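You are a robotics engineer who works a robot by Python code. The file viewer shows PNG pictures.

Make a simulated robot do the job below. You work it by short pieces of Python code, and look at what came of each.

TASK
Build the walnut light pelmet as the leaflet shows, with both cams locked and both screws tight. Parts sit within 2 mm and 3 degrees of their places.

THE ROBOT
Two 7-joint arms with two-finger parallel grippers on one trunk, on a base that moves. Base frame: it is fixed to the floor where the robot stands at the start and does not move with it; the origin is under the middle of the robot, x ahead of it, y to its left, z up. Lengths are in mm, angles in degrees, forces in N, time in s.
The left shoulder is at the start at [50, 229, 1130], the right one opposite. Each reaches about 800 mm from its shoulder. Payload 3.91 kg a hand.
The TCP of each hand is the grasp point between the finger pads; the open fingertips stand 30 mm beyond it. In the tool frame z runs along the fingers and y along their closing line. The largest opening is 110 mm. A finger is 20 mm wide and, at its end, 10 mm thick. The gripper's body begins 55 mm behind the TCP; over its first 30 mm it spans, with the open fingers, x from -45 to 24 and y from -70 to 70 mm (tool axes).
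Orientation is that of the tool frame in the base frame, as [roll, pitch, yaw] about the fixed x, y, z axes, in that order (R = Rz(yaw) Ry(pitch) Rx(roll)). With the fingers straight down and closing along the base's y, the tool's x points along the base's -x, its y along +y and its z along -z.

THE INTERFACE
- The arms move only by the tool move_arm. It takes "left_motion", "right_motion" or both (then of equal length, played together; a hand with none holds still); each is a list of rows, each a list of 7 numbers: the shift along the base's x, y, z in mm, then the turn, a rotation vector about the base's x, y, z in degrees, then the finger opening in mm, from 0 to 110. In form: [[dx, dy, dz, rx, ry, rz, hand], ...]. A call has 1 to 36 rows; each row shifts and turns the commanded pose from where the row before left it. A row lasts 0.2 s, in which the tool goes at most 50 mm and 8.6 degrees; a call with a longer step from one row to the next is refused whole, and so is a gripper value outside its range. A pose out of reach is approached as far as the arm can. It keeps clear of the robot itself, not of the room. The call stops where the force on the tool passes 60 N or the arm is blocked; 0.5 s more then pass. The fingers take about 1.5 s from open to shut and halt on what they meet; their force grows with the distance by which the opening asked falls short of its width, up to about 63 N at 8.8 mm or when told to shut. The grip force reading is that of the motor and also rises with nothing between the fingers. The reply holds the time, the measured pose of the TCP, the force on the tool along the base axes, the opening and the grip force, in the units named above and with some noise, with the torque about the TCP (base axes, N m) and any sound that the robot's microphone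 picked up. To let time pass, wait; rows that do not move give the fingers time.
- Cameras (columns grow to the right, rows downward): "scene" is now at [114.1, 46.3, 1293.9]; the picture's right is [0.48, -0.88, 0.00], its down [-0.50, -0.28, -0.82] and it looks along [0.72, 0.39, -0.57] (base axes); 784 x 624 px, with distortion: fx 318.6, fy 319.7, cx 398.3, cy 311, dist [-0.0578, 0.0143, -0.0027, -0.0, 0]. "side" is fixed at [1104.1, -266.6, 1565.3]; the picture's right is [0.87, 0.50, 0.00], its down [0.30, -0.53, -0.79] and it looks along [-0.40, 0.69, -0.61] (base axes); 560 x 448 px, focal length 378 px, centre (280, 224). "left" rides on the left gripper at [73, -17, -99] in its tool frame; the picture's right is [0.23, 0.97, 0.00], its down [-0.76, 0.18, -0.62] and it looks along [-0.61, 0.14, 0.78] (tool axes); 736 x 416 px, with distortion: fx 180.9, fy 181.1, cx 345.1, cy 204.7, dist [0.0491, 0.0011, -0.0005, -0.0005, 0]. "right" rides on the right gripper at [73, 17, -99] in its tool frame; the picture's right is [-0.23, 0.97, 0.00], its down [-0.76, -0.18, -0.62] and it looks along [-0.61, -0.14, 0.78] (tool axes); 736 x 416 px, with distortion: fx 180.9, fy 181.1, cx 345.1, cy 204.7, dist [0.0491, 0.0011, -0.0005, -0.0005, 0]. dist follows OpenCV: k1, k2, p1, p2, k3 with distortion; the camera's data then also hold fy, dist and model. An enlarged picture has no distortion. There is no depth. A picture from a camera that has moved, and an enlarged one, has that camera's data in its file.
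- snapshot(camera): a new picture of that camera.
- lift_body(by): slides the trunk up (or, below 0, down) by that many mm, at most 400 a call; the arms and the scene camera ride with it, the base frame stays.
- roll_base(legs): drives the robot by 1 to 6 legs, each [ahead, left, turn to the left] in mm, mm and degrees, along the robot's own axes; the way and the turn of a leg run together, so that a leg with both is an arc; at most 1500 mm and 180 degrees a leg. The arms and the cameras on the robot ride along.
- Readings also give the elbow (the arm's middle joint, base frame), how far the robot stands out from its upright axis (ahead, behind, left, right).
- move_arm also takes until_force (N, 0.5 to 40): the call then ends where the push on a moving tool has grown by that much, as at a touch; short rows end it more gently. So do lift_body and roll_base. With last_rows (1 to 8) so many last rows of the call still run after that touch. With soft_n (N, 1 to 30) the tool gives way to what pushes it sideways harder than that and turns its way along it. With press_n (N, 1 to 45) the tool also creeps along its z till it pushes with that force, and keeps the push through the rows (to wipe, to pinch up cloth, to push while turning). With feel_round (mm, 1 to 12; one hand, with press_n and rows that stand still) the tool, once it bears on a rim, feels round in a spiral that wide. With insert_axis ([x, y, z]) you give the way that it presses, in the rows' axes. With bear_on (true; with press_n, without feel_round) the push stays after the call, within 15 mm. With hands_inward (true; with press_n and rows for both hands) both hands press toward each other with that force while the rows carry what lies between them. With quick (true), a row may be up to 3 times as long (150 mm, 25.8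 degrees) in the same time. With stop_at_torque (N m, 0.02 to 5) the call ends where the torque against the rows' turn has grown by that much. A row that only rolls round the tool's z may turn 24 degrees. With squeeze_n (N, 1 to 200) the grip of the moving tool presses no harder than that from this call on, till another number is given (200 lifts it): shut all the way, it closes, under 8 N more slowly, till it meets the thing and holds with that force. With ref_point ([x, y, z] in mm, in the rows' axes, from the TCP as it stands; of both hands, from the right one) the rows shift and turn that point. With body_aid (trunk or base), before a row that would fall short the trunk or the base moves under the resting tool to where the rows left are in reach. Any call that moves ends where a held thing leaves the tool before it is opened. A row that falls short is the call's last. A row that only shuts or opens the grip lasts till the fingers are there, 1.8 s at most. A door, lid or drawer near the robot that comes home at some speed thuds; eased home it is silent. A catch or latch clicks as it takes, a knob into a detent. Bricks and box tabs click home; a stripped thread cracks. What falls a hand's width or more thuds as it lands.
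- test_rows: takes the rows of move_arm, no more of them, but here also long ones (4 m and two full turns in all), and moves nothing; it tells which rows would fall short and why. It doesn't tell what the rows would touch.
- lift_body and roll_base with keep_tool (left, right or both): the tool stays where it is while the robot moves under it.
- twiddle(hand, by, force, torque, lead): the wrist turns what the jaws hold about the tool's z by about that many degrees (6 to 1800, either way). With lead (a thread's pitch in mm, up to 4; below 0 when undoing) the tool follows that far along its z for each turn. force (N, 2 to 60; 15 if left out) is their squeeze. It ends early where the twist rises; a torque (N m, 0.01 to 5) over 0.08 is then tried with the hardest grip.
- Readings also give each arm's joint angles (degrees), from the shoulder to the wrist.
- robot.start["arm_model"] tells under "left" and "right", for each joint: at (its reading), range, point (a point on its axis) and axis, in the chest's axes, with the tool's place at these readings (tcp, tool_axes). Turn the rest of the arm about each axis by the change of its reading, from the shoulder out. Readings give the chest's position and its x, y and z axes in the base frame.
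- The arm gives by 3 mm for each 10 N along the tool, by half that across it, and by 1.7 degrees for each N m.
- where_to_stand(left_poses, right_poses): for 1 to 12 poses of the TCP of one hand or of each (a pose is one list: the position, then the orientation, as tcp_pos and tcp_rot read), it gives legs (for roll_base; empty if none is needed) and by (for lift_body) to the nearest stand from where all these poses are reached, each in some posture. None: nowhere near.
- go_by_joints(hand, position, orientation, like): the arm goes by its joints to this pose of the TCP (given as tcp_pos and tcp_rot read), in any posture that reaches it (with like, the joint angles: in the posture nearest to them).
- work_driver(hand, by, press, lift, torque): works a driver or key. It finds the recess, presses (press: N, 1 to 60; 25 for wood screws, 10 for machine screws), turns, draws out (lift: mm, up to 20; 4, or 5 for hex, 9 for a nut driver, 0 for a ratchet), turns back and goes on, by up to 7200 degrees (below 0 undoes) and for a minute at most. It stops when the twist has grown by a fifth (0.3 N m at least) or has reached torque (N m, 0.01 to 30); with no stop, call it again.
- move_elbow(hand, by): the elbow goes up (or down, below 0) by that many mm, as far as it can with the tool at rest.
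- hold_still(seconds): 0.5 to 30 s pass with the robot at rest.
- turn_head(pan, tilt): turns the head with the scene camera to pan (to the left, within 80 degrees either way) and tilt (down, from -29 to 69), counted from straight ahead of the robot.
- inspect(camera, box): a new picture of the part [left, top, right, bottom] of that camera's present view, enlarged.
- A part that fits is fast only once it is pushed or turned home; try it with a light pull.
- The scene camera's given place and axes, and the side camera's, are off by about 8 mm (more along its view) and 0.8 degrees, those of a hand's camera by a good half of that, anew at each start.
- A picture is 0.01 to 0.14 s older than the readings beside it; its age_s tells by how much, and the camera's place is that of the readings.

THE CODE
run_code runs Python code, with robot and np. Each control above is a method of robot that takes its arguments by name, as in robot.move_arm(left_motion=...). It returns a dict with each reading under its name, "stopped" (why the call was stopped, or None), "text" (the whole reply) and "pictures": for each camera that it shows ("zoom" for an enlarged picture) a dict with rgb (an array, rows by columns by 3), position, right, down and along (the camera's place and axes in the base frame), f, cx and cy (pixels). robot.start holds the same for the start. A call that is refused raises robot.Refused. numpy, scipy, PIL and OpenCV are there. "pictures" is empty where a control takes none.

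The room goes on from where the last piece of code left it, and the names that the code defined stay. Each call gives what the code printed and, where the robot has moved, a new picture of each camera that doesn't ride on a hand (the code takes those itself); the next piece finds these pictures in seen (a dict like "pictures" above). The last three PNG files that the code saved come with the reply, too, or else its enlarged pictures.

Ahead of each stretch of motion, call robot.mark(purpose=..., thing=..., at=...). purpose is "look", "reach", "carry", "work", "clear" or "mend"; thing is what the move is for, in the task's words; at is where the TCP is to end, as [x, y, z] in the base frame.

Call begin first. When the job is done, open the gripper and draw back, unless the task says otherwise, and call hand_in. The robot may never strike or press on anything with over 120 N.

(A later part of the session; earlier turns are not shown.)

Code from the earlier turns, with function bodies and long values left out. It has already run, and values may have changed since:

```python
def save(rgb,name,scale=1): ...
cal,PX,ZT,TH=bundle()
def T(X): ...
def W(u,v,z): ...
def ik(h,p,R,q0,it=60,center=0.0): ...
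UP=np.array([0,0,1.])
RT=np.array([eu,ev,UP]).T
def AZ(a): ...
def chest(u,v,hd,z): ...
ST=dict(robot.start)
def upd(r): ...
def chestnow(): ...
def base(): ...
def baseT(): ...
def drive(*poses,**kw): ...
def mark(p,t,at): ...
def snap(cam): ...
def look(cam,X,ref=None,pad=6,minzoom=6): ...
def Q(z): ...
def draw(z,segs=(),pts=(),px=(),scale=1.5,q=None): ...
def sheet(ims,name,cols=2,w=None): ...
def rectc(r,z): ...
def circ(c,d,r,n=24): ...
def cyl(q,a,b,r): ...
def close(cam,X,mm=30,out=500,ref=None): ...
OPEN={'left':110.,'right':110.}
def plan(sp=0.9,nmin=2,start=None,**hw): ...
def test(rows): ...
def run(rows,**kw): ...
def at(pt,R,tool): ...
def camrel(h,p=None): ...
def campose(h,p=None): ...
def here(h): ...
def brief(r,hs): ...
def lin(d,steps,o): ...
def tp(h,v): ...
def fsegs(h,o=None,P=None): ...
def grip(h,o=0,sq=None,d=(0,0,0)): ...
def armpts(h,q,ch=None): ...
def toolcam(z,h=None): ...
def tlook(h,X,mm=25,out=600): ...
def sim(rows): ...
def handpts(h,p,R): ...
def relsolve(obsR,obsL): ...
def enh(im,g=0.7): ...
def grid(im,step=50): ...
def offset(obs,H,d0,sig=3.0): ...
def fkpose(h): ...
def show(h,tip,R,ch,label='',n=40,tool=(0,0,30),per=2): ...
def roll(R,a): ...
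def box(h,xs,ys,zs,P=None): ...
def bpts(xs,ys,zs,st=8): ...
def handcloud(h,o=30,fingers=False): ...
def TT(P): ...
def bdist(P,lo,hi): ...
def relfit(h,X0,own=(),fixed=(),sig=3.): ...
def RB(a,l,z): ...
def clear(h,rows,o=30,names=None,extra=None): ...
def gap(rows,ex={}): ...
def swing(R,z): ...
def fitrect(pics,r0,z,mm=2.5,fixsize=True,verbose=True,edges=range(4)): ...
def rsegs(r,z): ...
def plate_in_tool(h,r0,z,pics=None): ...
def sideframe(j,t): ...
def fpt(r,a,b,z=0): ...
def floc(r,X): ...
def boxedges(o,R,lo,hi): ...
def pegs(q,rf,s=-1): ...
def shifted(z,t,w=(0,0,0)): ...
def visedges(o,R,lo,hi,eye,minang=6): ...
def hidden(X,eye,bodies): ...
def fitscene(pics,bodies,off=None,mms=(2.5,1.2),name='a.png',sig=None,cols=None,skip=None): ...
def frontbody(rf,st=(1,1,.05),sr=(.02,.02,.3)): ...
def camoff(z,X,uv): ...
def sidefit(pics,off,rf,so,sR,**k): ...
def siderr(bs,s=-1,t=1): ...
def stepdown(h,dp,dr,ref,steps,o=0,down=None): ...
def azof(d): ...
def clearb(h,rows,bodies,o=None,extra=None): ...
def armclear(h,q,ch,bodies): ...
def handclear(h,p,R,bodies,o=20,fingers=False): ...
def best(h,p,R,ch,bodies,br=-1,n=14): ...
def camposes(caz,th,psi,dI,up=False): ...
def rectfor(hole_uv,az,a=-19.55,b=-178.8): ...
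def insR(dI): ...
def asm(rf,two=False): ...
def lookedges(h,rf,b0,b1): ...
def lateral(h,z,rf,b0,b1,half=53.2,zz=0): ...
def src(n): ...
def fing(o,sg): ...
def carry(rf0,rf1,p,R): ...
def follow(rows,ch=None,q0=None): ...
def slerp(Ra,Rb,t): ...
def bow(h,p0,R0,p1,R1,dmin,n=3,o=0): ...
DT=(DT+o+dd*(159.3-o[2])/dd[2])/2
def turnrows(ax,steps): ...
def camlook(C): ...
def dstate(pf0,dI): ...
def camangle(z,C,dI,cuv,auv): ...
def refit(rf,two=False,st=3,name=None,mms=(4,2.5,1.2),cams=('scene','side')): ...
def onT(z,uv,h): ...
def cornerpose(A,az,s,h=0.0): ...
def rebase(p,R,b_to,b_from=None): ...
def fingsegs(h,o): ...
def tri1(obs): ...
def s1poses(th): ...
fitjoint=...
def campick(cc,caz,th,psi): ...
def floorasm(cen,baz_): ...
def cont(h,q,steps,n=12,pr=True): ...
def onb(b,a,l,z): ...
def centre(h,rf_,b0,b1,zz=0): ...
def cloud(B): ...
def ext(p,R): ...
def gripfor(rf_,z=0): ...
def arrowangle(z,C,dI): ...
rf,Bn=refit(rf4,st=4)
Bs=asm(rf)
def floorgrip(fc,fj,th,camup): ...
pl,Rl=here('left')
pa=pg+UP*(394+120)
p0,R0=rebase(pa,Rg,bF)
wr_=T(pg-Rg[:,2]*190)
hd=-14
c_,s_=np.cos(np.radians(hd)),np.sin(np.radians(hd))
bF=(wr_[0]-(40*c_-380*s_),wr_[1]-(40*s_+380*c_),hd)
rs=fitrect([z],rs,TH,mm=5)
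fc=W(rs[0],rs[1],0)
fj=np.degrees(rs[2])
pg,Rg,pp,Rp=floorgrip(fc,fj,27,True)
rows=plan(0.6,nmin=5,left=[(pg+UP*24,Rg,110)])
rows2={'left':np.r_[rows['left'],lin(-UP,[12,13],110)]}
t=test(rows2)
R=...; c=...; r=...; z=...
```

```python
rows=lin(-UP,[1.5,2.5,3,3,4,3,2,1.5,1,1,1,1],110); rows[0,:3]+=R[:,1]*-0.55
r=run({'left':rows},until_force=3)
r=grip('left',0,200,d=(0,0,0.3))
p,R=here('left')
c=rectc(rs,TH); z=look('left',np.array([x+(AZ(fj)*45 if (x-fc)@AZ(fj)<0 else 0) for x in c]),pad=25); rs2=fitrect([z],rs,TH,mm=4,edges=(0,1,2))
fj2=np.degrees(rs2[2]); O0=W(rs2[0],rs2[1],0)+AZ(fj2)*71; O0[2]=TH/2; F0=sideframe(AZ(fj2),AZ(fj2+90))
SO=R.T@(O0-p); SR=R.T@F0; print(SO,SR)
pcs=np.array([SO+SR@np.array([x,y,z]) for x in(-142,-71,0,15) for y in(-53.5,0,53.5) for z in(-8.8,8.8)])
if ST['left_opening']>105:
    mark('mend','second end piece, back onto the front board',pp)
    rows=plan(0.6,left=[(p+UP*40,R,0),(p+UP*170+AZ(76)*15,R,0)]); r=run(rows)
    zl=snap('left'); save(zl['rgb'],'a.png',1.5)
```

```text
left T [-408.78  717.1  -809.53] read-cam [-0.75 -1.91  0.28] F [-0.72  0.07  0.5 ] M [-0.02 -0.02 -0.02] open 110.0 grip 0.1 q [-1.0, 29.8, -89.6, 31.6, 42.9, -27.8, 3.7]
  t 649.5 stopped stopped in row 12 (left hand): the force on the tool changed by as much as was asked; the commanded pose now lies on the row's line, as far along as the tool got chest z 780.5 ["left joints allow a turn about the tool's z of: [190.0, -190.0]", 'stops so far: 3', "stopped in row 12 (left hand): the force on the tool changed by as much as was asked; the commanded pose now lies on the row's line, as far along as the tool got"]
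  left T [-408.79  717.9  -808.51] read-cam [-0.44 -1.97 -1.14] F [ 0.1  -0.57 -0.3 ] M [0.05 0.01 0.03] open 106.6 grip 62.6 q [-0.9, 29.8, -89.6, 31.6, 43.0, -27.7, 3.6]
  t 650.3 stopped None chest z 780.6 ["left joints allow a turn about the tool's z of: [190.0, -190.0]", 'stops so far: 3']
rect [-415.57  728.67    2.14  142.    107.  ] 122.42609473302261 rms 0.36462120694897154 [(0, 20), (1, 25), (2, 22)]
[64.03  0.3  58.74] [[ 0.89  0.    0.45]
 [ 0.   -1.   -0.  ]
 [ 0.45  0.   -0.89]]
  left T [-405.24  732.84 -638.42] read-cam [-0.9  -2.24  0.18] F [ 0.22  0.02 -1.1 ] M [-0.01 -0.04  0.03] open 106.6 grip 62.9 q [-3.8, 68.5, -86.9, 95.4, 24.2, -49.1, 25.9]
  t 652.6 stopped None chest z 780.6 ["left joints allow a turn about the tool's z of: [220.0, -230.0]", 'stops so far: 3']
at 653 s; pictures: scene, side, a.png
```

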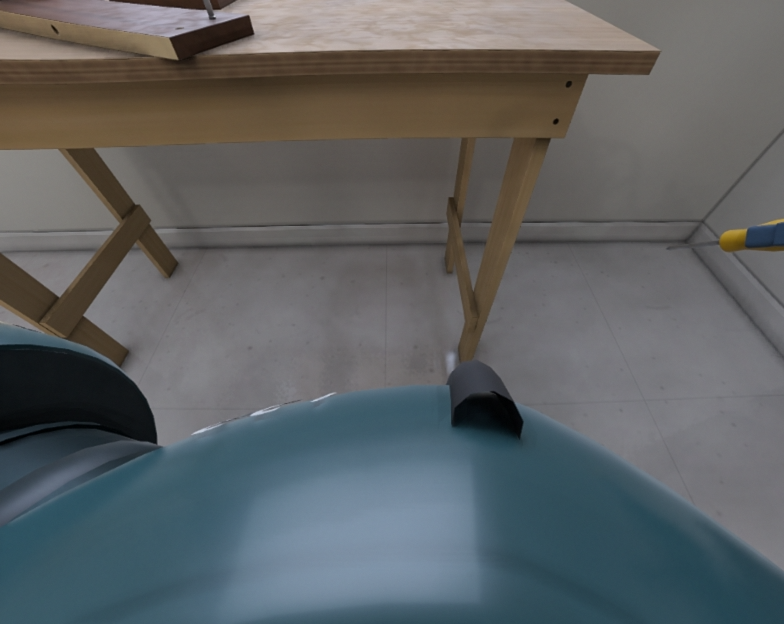

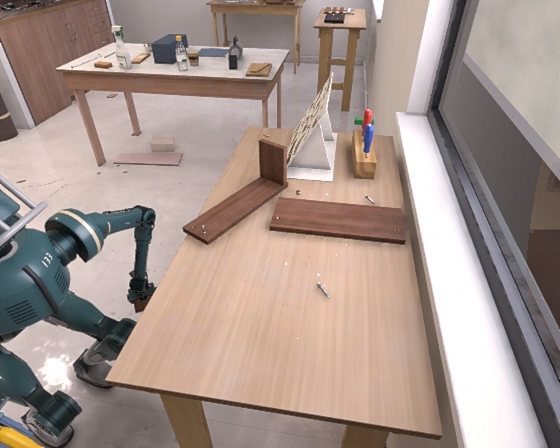

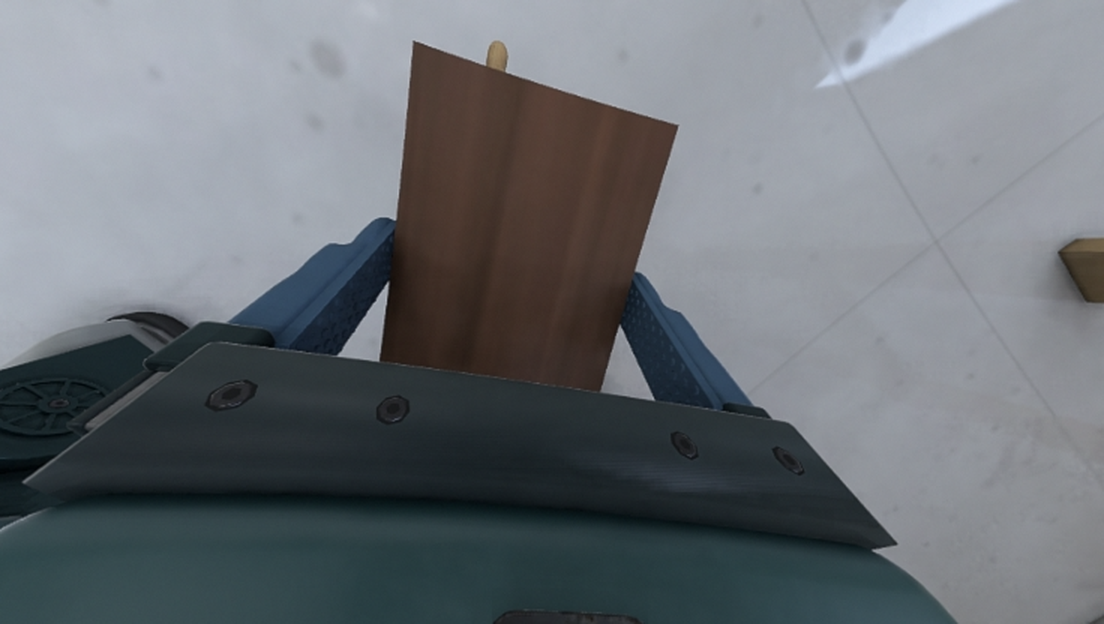

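```python
r=upd(robot.lift_body(by=395)); brief(r,['left'])
rf,Bn=refit(rf,st=2); Bs.update(asm(rf))
F1=sideframe(-UP,AZ(np.degrees(rf[2]))); O1=fpt(rf,0,178.8); Rp=F1@SR.T; pp=O1-Rp@SO; print(T(pp),RT.T@Rp[:,2],handclear('left',pp,Rp,Bs,107))
pl,Rl=here('left'); b0=(*baseT(),ST['chest position'][2])
for b in((-400,350,-10),(-380,380,-14),(-420,330,-14)):
    bP=(*b,b0[3]); p0,R0=rebase(pl,Rl,b0,bP)
    steps=[(b0,pl,Rl),(bP,p0,R0),(bP,W(-170,740,-40),slerp(R0,Rp,.3)),(bP,W(-110,650,170),slerp(R0,Rp,.65)),(bP,pp+UP*60,Rp),(bP,pp,Rp)]
    print(b,T(p0)); cont('left',ST['left_joint angles'],steps)
```

```text
left T [-404.76  731.56 -244.5 ] read-cam [-0.13 -1.65  0.46] F [ 0.51  0.77 -1.9 ] M [-0.   -0.01 -0.02] open 106.6 grip 62.3 q [-2.1, 68.3, -88.8, 95.3, 24.5, -48.9, 26.4]
  t 657.9 stopped None chest z 1174.3 ['stops so far: 3']
edges 32 rms mm 0.3135030280311093
  front moved [-0.28 -0.42 -0.06  0.04  0.11  0.01] +- [0.3  0.38 0.11 0.06 0.09 0.03]
  side moved [-0.07 -0.53  0.14  0.11  0.02 -0.16] +- [0.33 0.44 0.16 0.09 0.09 0.14]
  cams [[0.6, 0.4, -0.1], [-0.1, -0.0, 0.2]]
rf [122.42 636.01] 152.18677427288276
[ 49.8  498.46 101.29] [-0.42 -0.79 -0.45] 32.814030404976165
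(-400, 350, -10) [-346.73  798.87 -244.5 ]
   [ -3.  68. -89.  95.  24. -49.  27.] e0.0 el [-268.  845.  201.]
   [ 16. 103. -72. 125.  77. -45. -34.] e0.0 el [-267.  870.  387.]
   [ 38. 115. -53. 128. 135. -71. -78.] e0.0 el [-322.  861.  432.]
   [ 46.  58. -44.  91. 131. -88. -82.] e0.0 el [-132.  795.  222.]
   [ 41.  56. -47.  87. 128. -86. -89.] e0.0 el [-137.  788.  203.]
(-380, 380, -14) [-295.55  824.06 -244.5 ]
   [ -3.  68. -89.  95.  24. -49.  27.] e0.0 el [-214.  864.  201.]
   [ 10. 106. -75. 133.  64. -38. -21.] e0.0 el [-209.  885.  403.]
   [ 36. 125. -57. 137. 139. -62. -82.] e0.0 el [-297.  866.  475.]
   [ 39.  64. -41. 101. 132. -80. -80.] e0.0 el [-109.  831.  230.]
   [ 34.  62. -44.  97. 129. -78. -87.] e0.0 el [-114.  824.  210.]
(-420, 330, -14) [-335.55  774.06 -244.5 ]
   [ -3.  68. -89.  95.  24. -49.  27.] e0.0 el [-254.  814.  201.]
   [ 12. 108. -73. 122.  83. -38. -42.] e0.0 el [-253.  835.  409.]
   [ 36. 121. -57. 123. 140. -71. -88.] e0.0 el [-324.  825.  457.]
   [ 43.  64. -42.  88. 134. -90. -86.] e0.0 el [-142.  778.  236.]
   [ 39.  61. -44.  84. 131. -88. -94.] e0.0 el [-144.  771.  217.]
at 658 s; pictures: scene, side, 1900_zoom.png, 1902_zoom.png
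```

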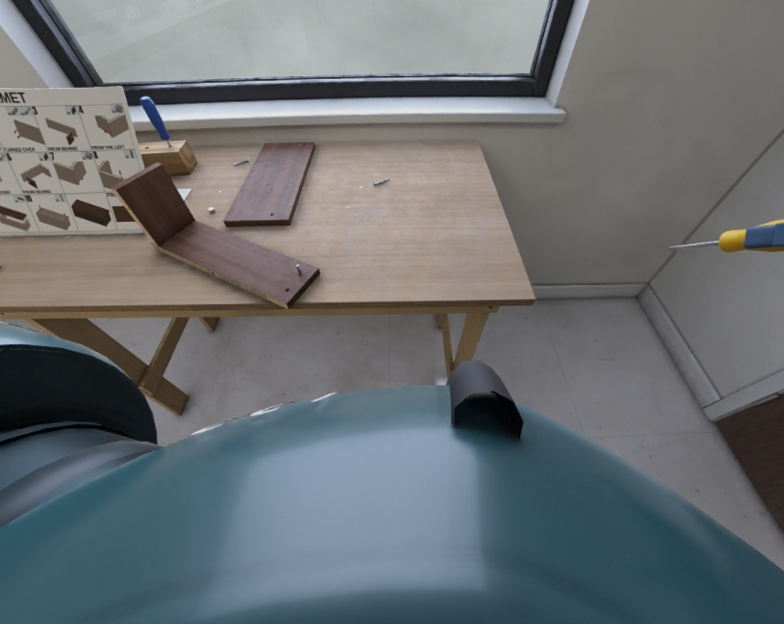

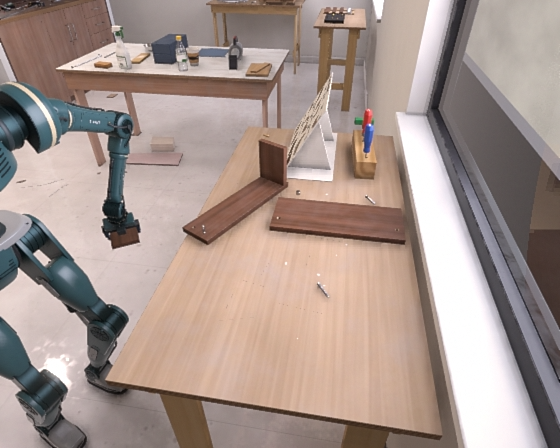

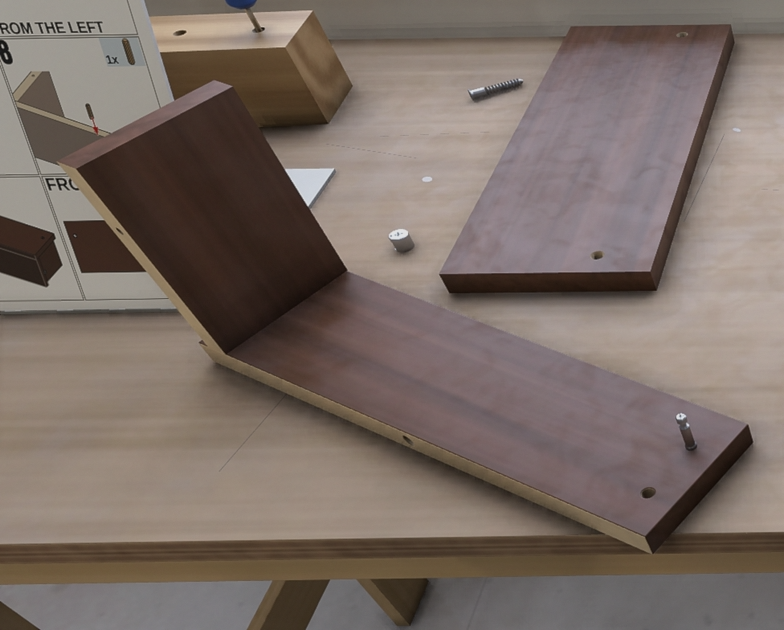

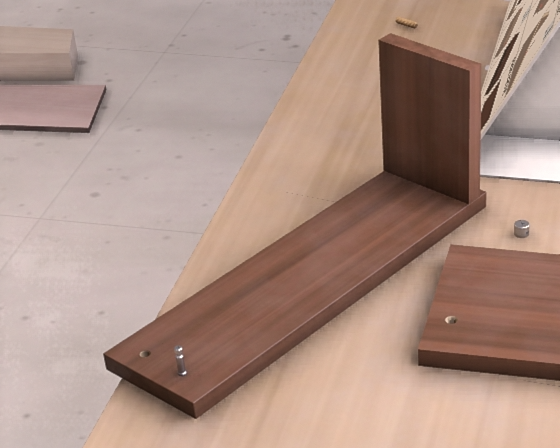

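```python
r=drive((-410,335,-10)); brief(r,['left'])
zp=[close(c,fpt(rf,2,178.8,14),36,600) for c in('scene','side')]
sheet([grid(draw(dict(z,rgb=enh(z['rgb'])),circ(fpt(rf,24.4,178.8),UP,4)+cyl(Q(z),fpt(rf,-19.55,178.8),fpt(rf,-19.55,178.8,27),3.3),scale=1)) for z in zp],'b.png',2)
pl,Rl=here('left')
rows=plan(0.85,left=[(W(-190,745,-40),slerp(Rl,Rp,.3),0),(W(-110,650,185),slerp(Rl,Rp,.65),0),(pp+UP*62,Rp,0),(pp+UP*35,Rp,0)])
follow(rows); clearb('left',rows,Bs,107,pcs); t=test(rows)
def armgap(rows,B,h='left'):
    c,Rc=chestnow(); q=np.array(ST[h+'_joint angles']); o=[]
    for p,R in sim(rows)[h]:
        q,e=ik(h,Rc.T@(p-c),Rc.T@R,q); o.append(round(armclear(h,q,(c,Rc),B)))
    print('arm',o)
armgap(rows,Bs)
```

```text
drive [[68. 63.  4.]] -> [-416.38  335.23   -9.57] None
  left T [-357.08  785.43 -242.92] read-cam [-1.83 -2.66 -1.12] F [-0.42  0.59 -1.2 ] M [-0.05 -0.01 -0.04] open 106.6 grip 62.6 q [-2.2, 68.4, -88.9, 95.4, 24.4, -48.9, 26.6]
  t 659.6 stopped None chest z 1175.3 ['stops so far: 3']
   left [ -2.  70. -89.  97.  25. -48.  26.] 0.0 el [-279.  832.  210.]
   left [  8.  91. -85. 117.  42. -42.   1.] 0.0 el [-268.  857.  318.]
   left [ 15. 109. -72. 126.  86. -41. -45.] 0.0 el [-289.  849.  417.]
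   left [ 29. 117. -59. 127. 124. -60. -76.] 0.0 el [-329.  840.  451.]
   left [ 33.  94. -40. 114. 135. -80. -77.] 0.0 el [-262.  856.  348.]
   left [ 44.  56. -39.  87. 128. -94. -82.] 0.0 el [-145.  774.  212.]
   left [ 42.  54. -40.  85. 127. -93. -85.] 0.0 el [-146.  769.  203.]
t240 t228 t209 t193 t181 t163 t140 t121 t109 t103 t96 t98 t104 t94 t83 t74 t67 f47 f45 f45 f43 f26 f20
test(23 rows): every row is in reach
arm [246, 239, 226, 208, 191, 179, 174, 176, 185, 198, 216, 236, 244, 239, 229, 213, 193, 171, 154, 142, 133, 127, 125]
at 660 s; pictures: scene, side, b.png
```

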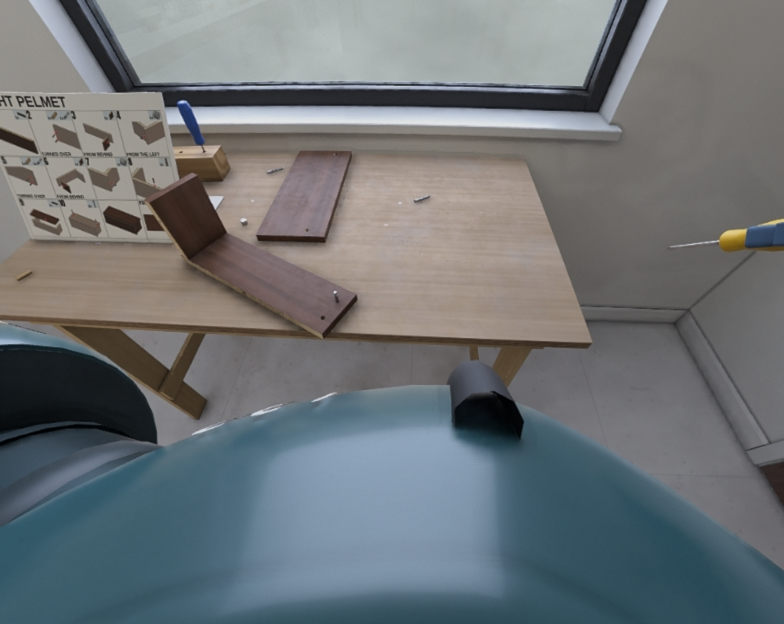

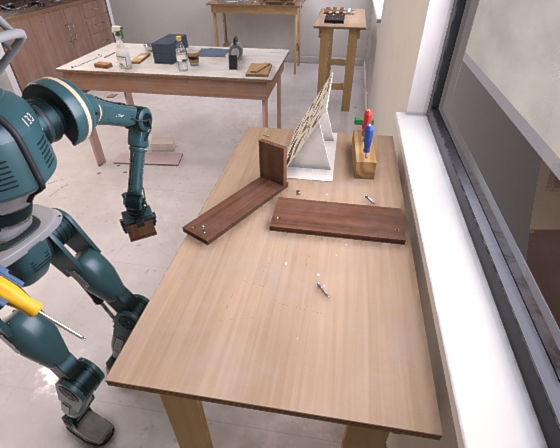

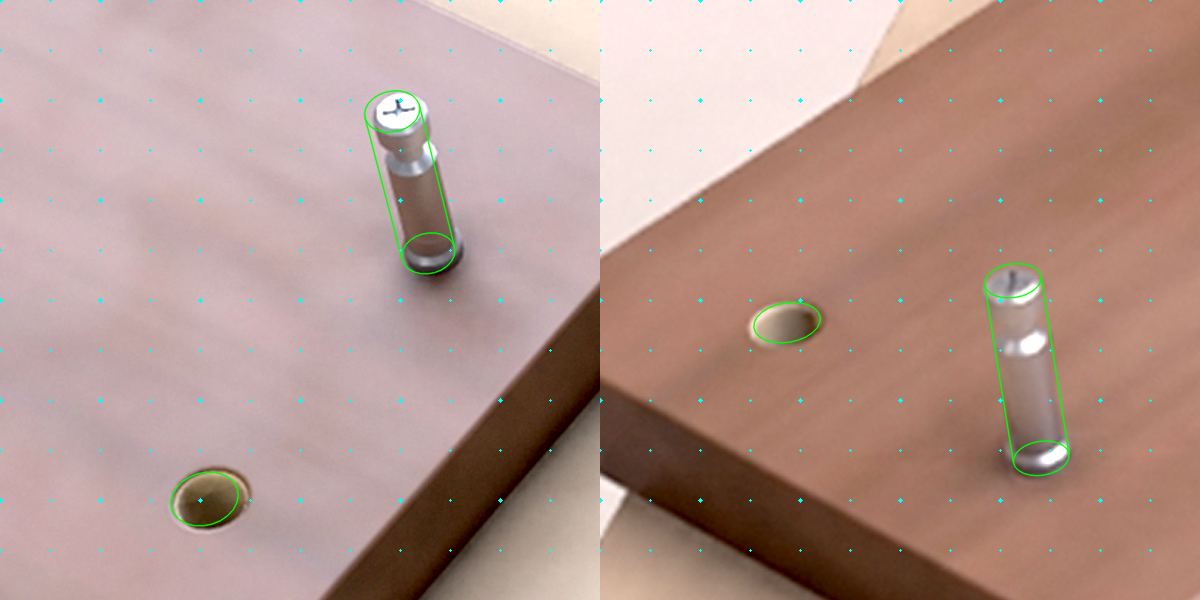

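```python
print(baseT(), len(rows))
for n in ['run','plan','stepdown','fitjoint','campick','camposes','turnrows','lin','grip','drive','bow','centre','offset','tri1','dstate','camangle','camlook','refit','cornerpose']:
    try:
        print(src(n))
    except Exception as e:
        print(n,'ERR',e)
```

```text
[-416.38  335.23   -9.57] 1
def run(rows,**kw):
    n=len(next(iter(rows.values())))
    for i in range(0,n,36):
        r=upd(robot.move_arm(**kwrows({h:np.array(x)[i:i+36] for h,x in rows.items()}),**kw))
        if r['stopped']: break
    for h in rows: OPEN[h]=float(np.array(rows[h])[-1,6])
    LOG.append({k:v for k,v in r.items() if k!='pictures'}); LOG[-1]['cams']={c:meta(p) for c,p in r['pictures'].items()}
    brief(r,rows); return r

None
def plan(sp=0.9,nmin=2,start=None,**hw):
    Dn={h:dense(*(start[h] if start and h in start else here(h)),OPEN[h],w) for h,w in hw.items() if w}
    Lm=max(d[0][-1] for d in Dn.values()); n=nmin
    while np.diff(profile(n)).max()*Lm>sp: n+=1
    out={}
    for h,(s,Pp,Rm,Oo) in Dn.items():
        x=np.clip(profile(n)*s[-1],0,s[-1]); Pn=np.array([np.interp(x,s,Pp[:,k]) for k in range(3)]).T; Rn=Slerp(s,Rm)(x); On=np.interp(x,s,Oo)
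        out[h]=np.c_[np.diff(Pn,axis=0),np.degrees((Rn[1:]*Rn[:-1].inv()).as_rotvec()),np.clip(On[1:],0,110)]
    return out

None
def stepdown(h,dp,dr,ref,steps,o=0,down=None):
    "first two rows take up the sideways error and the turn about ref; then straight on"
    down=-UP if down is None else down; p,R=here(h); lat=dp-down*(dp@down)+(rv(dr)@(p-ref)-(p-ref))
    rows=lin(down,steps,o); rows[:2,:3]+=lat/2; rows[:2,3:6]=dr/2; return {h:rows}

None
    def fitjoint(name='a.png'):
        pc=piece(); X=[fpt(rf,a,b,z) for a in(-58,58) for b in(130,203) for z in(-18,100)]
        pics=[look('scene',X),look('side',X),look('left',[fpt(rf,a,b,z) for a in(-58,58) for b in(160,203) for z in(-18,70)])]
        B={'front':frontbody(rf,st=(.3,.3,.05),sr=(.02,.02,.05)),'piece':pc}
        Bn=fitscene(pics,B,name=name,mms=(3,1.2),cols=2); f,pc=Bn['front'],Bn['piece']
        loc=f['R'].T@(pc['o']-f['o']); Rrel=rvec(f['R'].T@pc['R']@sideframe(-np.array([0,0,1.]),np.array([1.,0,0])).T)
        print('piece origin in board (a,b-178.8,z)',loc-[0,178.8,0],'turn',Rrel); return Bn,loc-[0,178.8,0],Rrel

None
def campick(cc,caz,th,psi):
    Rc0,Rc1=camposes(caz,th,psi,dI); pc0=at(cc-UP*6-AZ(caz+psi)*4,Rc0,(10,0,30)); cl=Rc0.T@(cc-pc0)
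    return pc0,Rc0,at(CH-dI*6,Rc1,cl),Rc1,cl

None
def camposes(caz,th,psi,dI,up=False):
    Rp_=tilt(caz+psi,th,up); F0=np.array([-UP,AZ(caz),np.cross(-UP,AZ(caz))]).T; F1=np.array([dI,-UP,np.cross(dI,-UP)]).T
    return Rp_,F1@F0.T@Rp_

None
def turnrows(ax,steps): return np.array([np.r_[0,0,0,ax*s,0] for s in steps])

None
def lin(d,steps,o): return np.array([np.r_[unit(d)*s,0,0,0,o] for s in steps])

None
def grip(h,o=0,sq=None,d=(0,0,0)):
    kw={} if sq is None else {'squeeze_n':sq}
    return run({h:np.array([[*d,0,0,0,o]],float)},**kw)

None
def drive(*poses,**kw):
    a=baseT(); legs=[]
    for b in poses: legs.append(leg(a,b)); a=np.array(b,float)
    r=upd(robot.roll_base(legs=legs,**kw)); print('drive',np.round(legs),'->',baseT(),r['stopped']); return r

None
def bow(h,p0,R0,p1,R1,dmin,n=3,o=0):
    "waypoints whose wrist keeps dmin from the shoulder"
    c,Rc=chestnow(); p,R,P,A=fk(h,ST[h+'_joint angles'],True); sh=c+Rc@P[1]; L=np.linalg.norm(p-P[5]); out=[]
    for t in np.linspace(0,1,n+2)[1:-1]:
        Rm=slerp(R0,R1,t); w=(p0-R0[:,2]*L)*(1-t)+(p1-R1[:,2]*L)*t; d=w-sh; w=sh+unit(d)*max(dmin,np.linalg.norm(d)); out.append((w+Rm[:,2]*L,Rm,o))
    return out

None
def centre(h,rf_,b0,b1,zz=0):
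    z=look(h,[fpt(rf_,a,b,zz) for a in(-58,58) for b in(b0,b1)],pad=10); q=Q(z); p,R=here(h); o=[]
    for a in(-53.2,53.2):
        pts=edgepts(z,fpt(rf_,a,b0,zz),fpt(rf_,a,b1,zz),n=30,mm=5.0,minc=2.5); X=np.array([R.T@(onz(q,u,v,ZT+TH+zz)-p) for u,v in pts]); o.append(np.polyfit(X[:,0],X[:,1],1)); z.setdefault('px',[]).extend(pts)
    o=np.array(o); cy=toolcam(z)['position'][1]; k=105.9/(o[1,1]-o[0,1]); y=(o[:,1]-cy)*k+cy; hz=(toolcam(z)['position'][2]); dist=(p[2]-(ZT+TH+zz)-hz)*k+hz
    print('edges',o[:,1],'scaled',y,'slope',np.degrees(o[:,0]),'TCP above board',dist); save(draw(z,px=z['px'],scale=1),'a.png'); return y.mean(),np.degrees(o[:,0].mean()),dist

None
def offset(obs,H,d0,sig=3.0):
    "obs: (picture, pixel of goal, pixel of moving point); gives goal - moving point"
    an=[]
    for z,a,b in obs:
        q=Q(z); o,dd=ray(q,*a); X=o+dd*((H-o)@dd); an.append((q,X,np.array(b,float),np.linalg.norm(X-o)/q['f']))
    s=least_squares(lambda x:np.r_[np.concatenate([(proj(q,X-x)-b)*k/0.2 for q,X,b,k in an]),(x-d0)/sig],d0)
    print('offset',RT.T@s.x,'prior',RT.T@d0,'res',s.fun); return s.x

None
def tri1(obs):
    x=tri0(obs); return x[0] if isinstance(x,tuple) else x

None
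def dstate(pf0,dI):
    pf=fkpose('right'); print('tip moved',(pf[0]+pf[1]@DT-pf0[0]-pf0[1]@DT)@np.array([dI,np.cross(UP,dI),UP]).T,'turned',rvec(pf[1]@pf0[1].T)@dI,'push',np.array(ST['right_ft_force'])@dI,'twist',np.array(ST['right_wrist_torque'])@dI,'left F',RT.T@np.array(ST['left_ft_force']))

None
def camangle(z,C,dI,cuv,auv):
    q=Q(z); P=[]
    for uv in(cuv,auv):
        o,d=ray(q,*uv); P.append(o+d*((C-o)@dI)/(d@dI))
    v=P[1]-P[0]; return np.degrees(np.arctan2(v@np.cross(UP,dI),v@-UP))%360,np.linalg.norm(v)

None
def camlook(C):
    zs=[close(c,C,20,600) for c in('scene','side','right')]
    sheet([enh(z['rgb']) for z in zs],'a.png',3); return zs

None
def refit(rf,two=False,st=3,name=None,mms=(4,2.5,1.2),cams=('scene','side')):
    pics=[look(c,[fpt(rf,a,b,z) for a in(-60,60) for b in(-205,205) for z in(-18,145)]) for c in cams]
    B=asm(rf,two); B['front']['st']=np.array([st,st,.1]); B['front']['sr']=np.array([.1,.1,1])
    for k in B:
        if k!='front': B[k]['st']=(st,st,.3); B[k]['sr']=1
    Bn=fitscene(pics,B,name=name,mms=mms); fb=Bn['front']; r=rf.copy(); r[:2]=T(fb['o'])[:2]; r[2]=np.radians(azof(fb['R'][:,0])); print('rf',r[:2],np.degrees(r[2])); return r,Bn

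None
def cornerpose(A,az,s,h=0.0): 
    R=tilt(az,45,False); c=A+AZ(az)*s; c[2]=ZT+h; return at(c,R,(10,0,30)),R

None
at 660 s; pictures: none, as the robot has not moved
```

```python
print(np.round(rows['left'],1)); print(OPEN)
p,R=here('left'); print(T(p), T(pp))
a=snap('scene'); b=snap('side')
sheet([a['rgb'],b['rgb']],'a.png',2)
```

```text
[[  4.7   0.6   5.6  -0.7  -0.3  -0.4   0. ]
 [ 14.1   1.9  16.8  -2.1  -1.   -1.2   0. ]
 [ 23.6   3.1  28.   -3.5  -1.7  -2.1   0. ]
 [ 23.6   3.1  28.   -3.5  -1.7  -2.1   0. ]
 [ 23.6   3.1  28.   -3.5  -1.7  -2.1   0. ]
 [ 23.3   2.6  28.3  -3.6  -1.7  -2.1   0. ]
 [ 22.3   0.8  29.2  -3.7  -1.8  -2.2   0. ]
 [ 21.1  -1.1  30.1  -3.9  -1.8  -2.3   0. ]
 [ 19.8  -3.   30.8  -4.   -1.9  -2.3   0. ]
 [ 18.5  -4.9  31.4  -4.1  -1.9  -2.4   0. ]
 [ 17.1  -6.7  31.9  -4.2  -2.   -2.5   0. ]
 [ 15.8  -8.3  32.1  -4.2  -2.   -2.5   0. ]
 [ 16.   -8.7  31.9  -4.3  -2.   -2.5   0. ]
 [ 20.6 -10.4  28.5  -4.8  -2.3  -2.8   0. ]
 [ 25.9 -12.2  21.4  -5.2  -2.5  -3.1   0. ]
 [ 29.4 -13.1  12.5  -5.2  -2.5  -3.1   0. ]
 [ 32.6 -13.9   4.3  -5.2  -2.5  -3.1   0. ]
 [ 33.9 -14.   -2.5  -5.   -2.4  -2.9   0. ]
 [ 33.8 -13.9  -3.6  -4.9  -2.4  -2.9   0. ]
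 [ 33.8 -13.9  -3.6  -4.9  -2.4  -2.9   0. ]
 [ 27.1 -11.1  -6.3  -4.   -1.9  -2.3   0. ]
 [  2.6  -1.1 -17.8  -0.4  -0.2  -0.2   0. ]
 [  0.    0.   -6.1   0.    0.    0.    0. ]]
{'left': 0.0, 'right': 0.0}
[-357.08  785.43 -242.92] [ 49.8  498.46 101.29]
at 660 s; pictures: a.png
```

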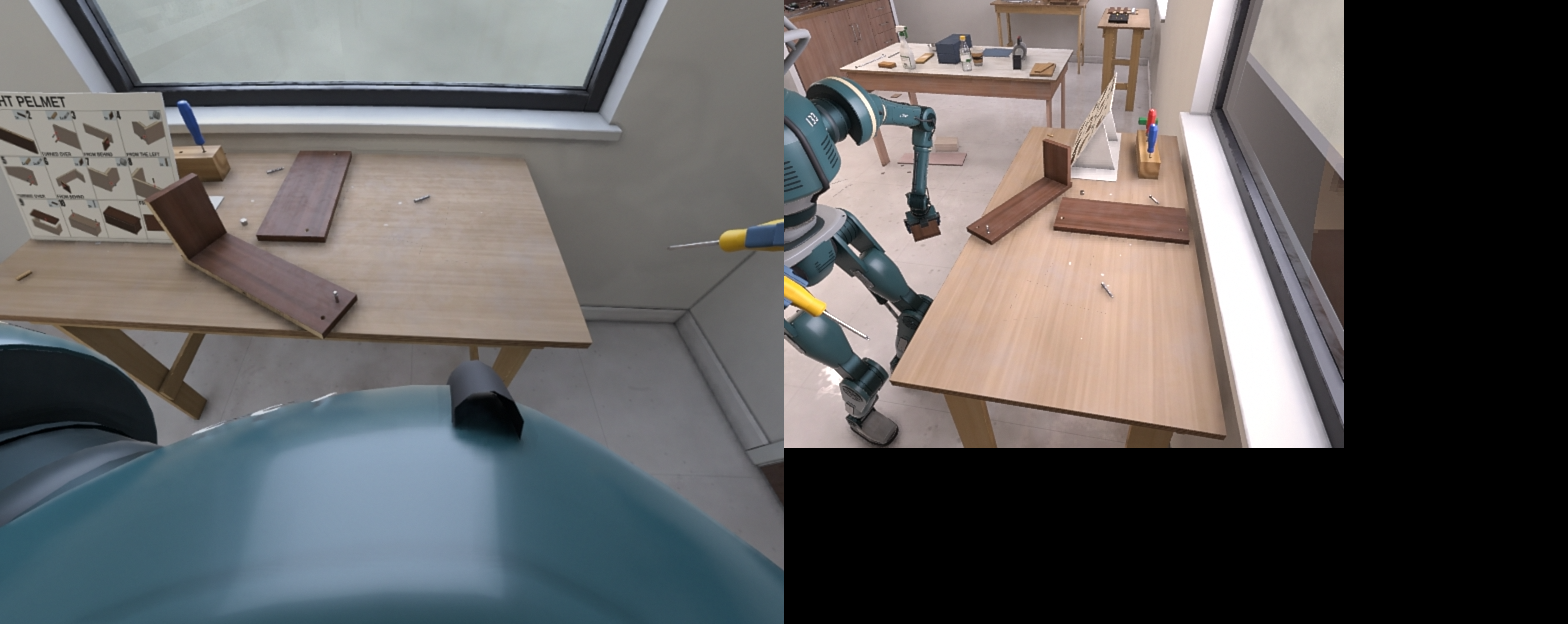

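```python
robot.mark(purpose='carry',thing='second end piece',at=[float(x) for x in pp+UP*35])
r=run(rows)
Bn,loc,Rrel=fitjoint()
```

```text
left T [ 48.43 496.64 134.54] read-cam [ 0.54 -0.91 -0.59] F [-0.41  0.05 -2.2 ] M [0.04 0.   0.01] open 106.6 grip 62.9 q [43.0, 54.8, -41.7, 85.0, 127.5, -91.9, -86.0]
  t 664.7 stopped None chest z 1176.4 ["left joints allow a turn about the tool's z of: [90.0, -270.0]", 'stops so far: 3']
edges 37 rms mm 0.16844303634874175
  front moved [ 0.05 -0.16 -0.    0.    0.   -0.02] +- [0.22 0.25 0.05 0.02 0.02 0.03]
  piece moved [ 1.27 -0.55  0.48  0.02  0.07  0.05] +- [0.23 0.26 0.12 0.07 0.06 0.09]
  cams [[0.4, 0.4, -0.4], [-0.1, 0.1, 0.1], [0.9, -1.4, 0.3]]
piece origin in board (a,b-178.8,z) [-0.83  1.93 33.71] turn [-0.05 -0.13 -0.02]
at 665 s; pictures: scene, side, a.png
```

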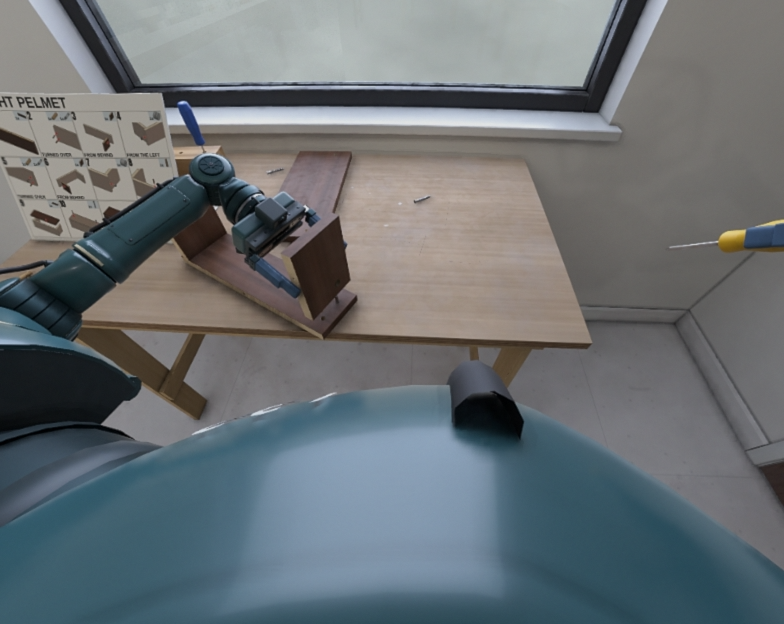

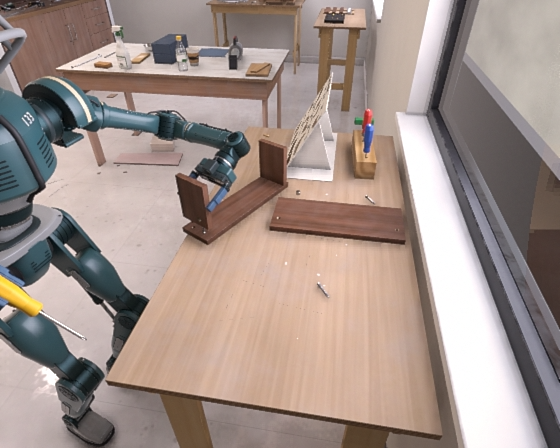

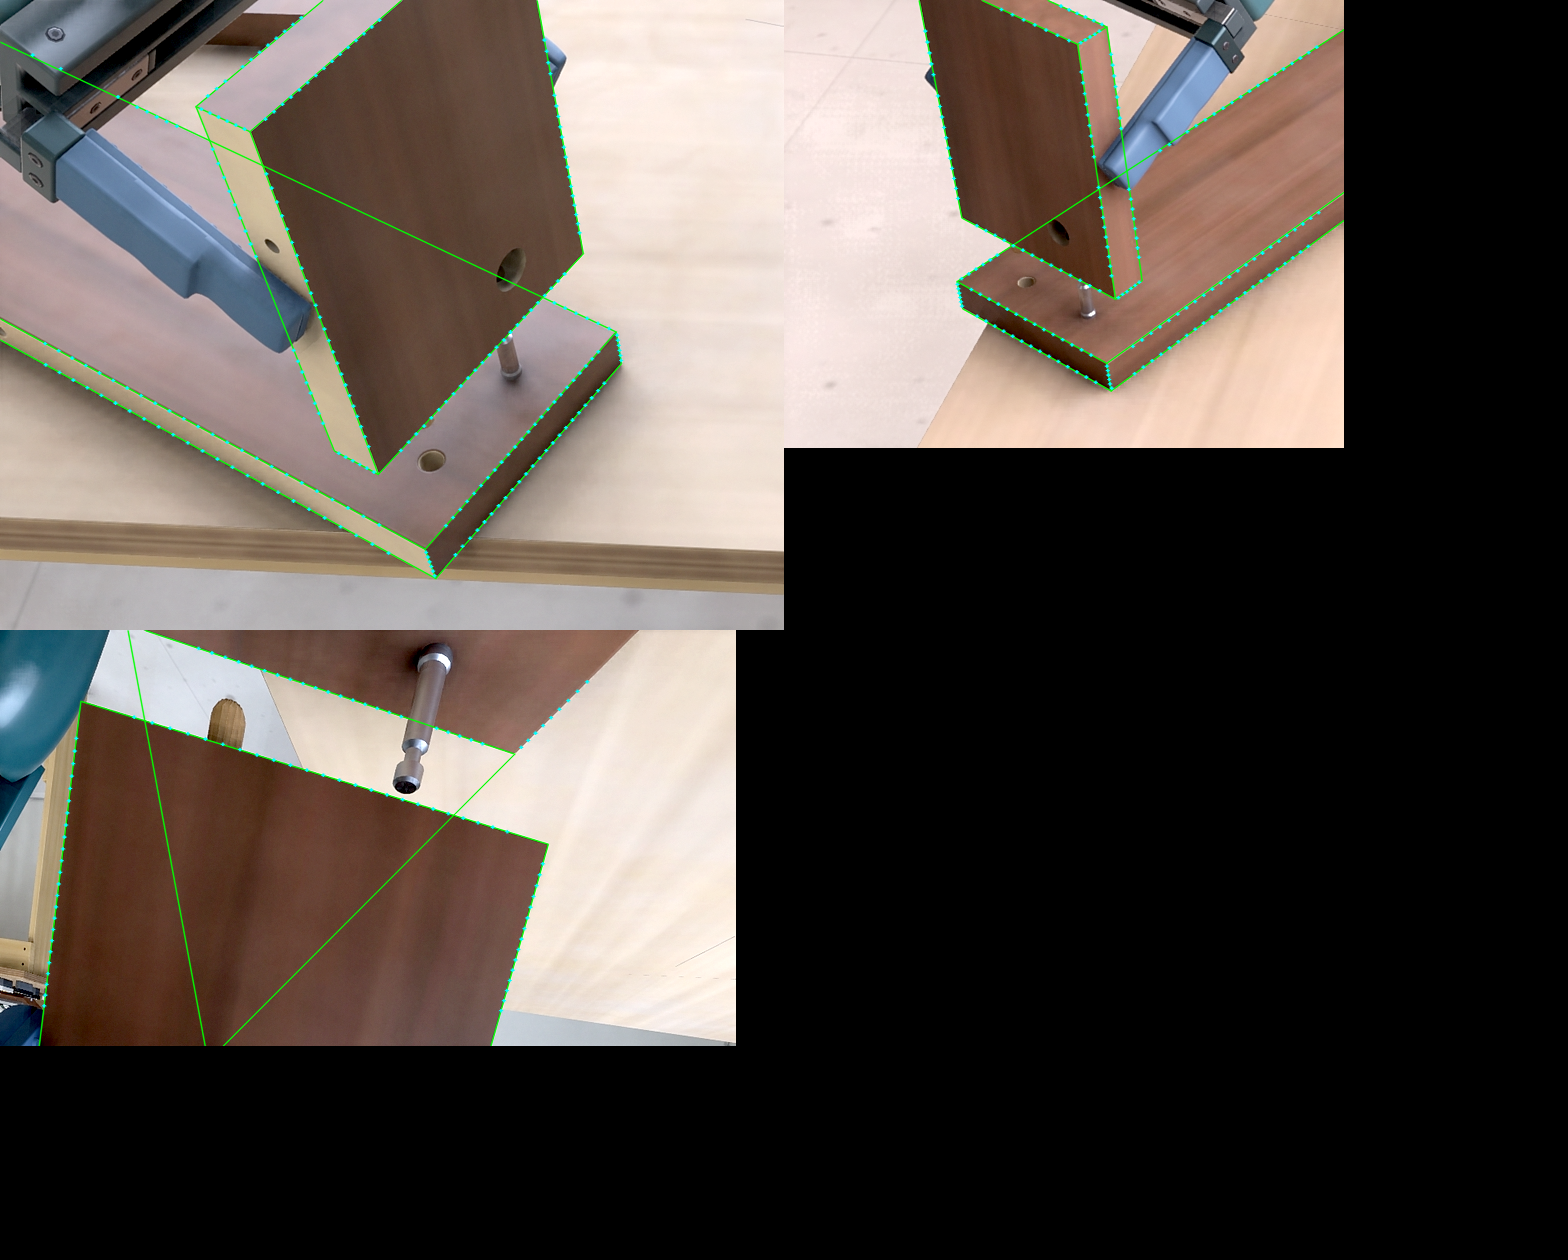

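```python
fR=Bn['front']['R']
r=run(stepdown('left',-fR@np.array([loc[0],loc[1],0]),-fR@Rrel*0.5,Bn['piece']['o'],[1.5,1.5,2,2,2,3,3,3,3,3,3,3,3]),until_force=7)
Bn,loc,Rrel=fitjoint()
```

```text
left T [ 49.53 499.22 108.44] read-cam [-0.67 -2.38 -0.58] F [-0.29 -0.75 -2.5 ] M [ 0.   -0.1  -0.01] open 106.6 grip 62.6 q [40.7, 53.6, -42.0, 82.7, 125.9, -91.5, -89.5]
  t 667.9 stopped stopped in row 13 (left hand): the force on the tool changed by as much as was asked; the commanded pose now lies on the row's line, as far along as the tool got chest z 1176.3 ["left joints allow a turn about the tool's z of: [90.0, -280.0]", 'stops so far: 3', "stopped in row 13 (left hand): the force on the tool changed by as much as was asked; the commanded pose now lies on the row's line, as far along as the tool got"]
edges 38 rms mm 0.21764662512445263
  front moved [ 0.09 -0.02 -0.    0.01  0.   -0.01] +- [0.22 0.23 0.05 0.02 0.02 0.03]
  piece moved [ 0.21 -1.12 -0.21  0.05  0.09  0.11] +- [0.24 0.26 0.13 0.07 0.06 0.1 ]
  cams [[0.3, 0.2, -0.2], [-0.1, 0.0, 0.1], [-0.2, -2.0, -0.5]]
piece origin in board (a,b-178.8,z) [-0.03  0.28  6.93] turn [-0.06 -0.07 -0.01]
at 668 s; pictures: scene, side, a.png
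```

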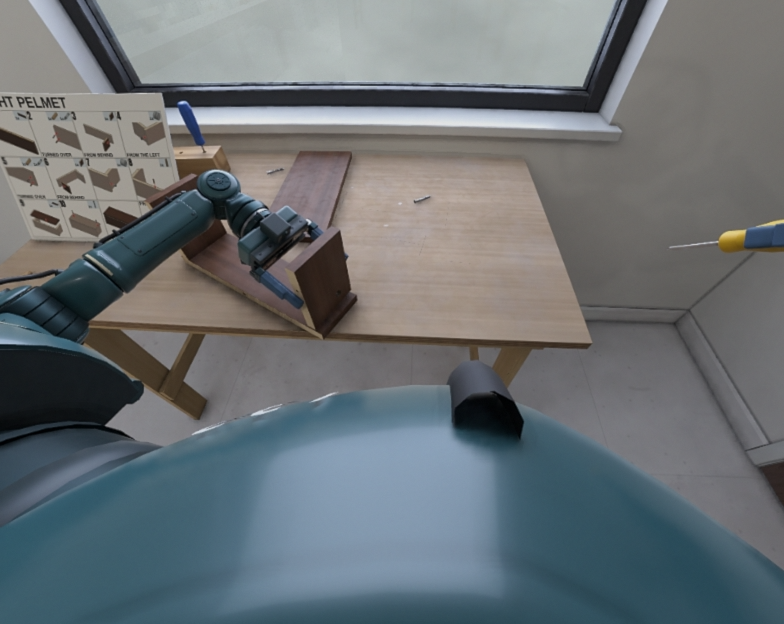

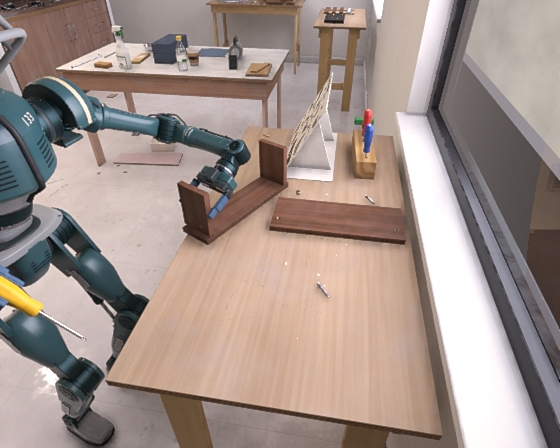

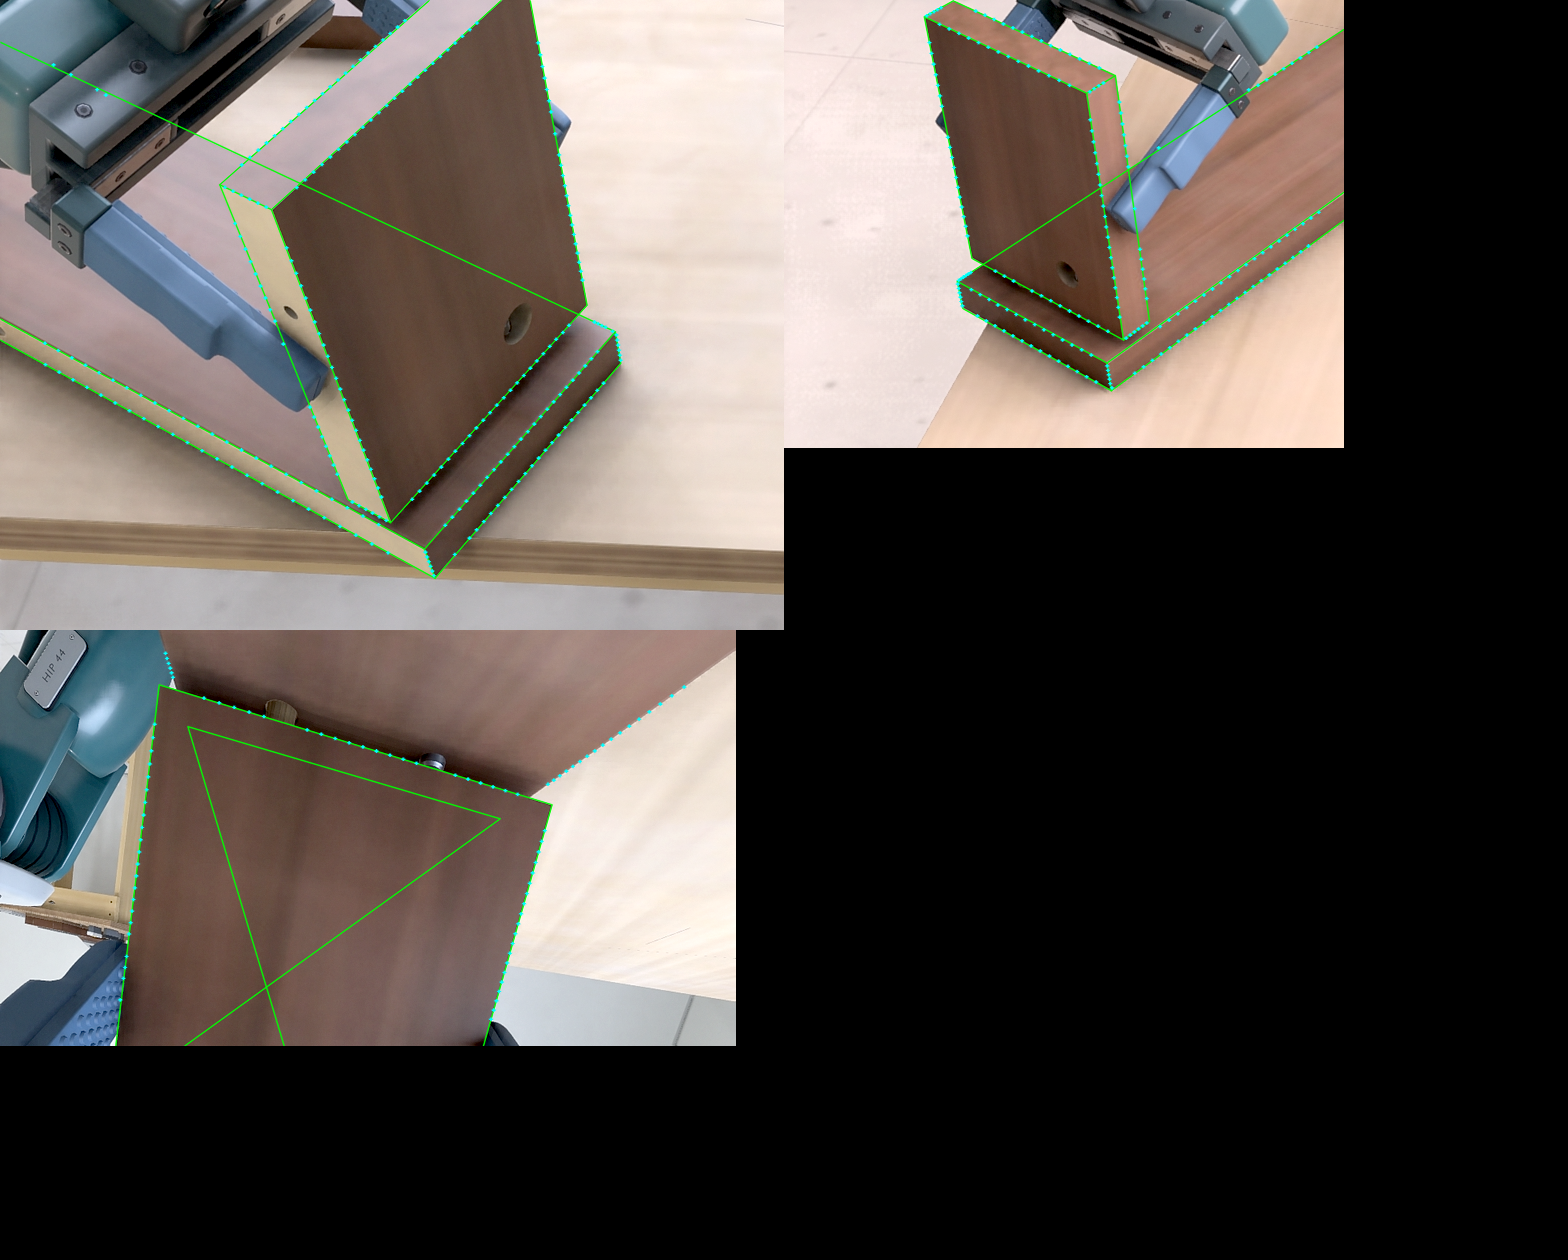

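```python
robot.mark(purpose='work',thing='second end piece',at=[float(x) for x in here('left')[0]-UP*7])
r=run({'left':lin(-UP,[2.5]*10,0)},until_force=26)
Bn,loc,Rrel=fitjoint()
```

```text
left T [ 49.42 498.73  99.98] read-cam [-0.14 -1.09  0.18] F [-1.09 -0.87  0.1 ] M [-0.28  0.05  0.04] open 106.6 grip 62.6 q [39.8, 52.8, -41.6, 81.4, 125.9, -92.0, -90.8]
  t 670.3 stopped stopped in row 10 (left hand): the force on the tool changed by as much as was asked; the commanded pose now lies on the row's line, as far along as the tool got chest z 1176.0 ["left joints allow a turn about the tool's z of: [90.0, -280.0]", 'stops so far: 3', "stopped in row 10 (left hand): the force on the tool changed by as much as was asked; the commanded pose now lies on the row's line, as far along as the tool got"]
edges 37 rms mm 0.21833101880105993
  front moved [ 0.16 -0.1   0.    0.01  0.   -0.02] +- [0.23 0.24 0.05 0.02 0.02 0.04]
  piece moved [ 0.99  0.36  1.3   0.75 -0.27  0.04] +- [0.25 0.27 0.13 0.07 0.07 0.1 ]
  cams [[0.4, 0.2, -0.4], [-0.1, 0.0, 0.0], [0.1, -1.4, 1.0]]
piece origin in board (a,b-178.8,z) [-0.14  0.29  0.33] turn [ 0.   -0.02 -0.17]
at 670 s; pictures: scene, side, a.png
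```

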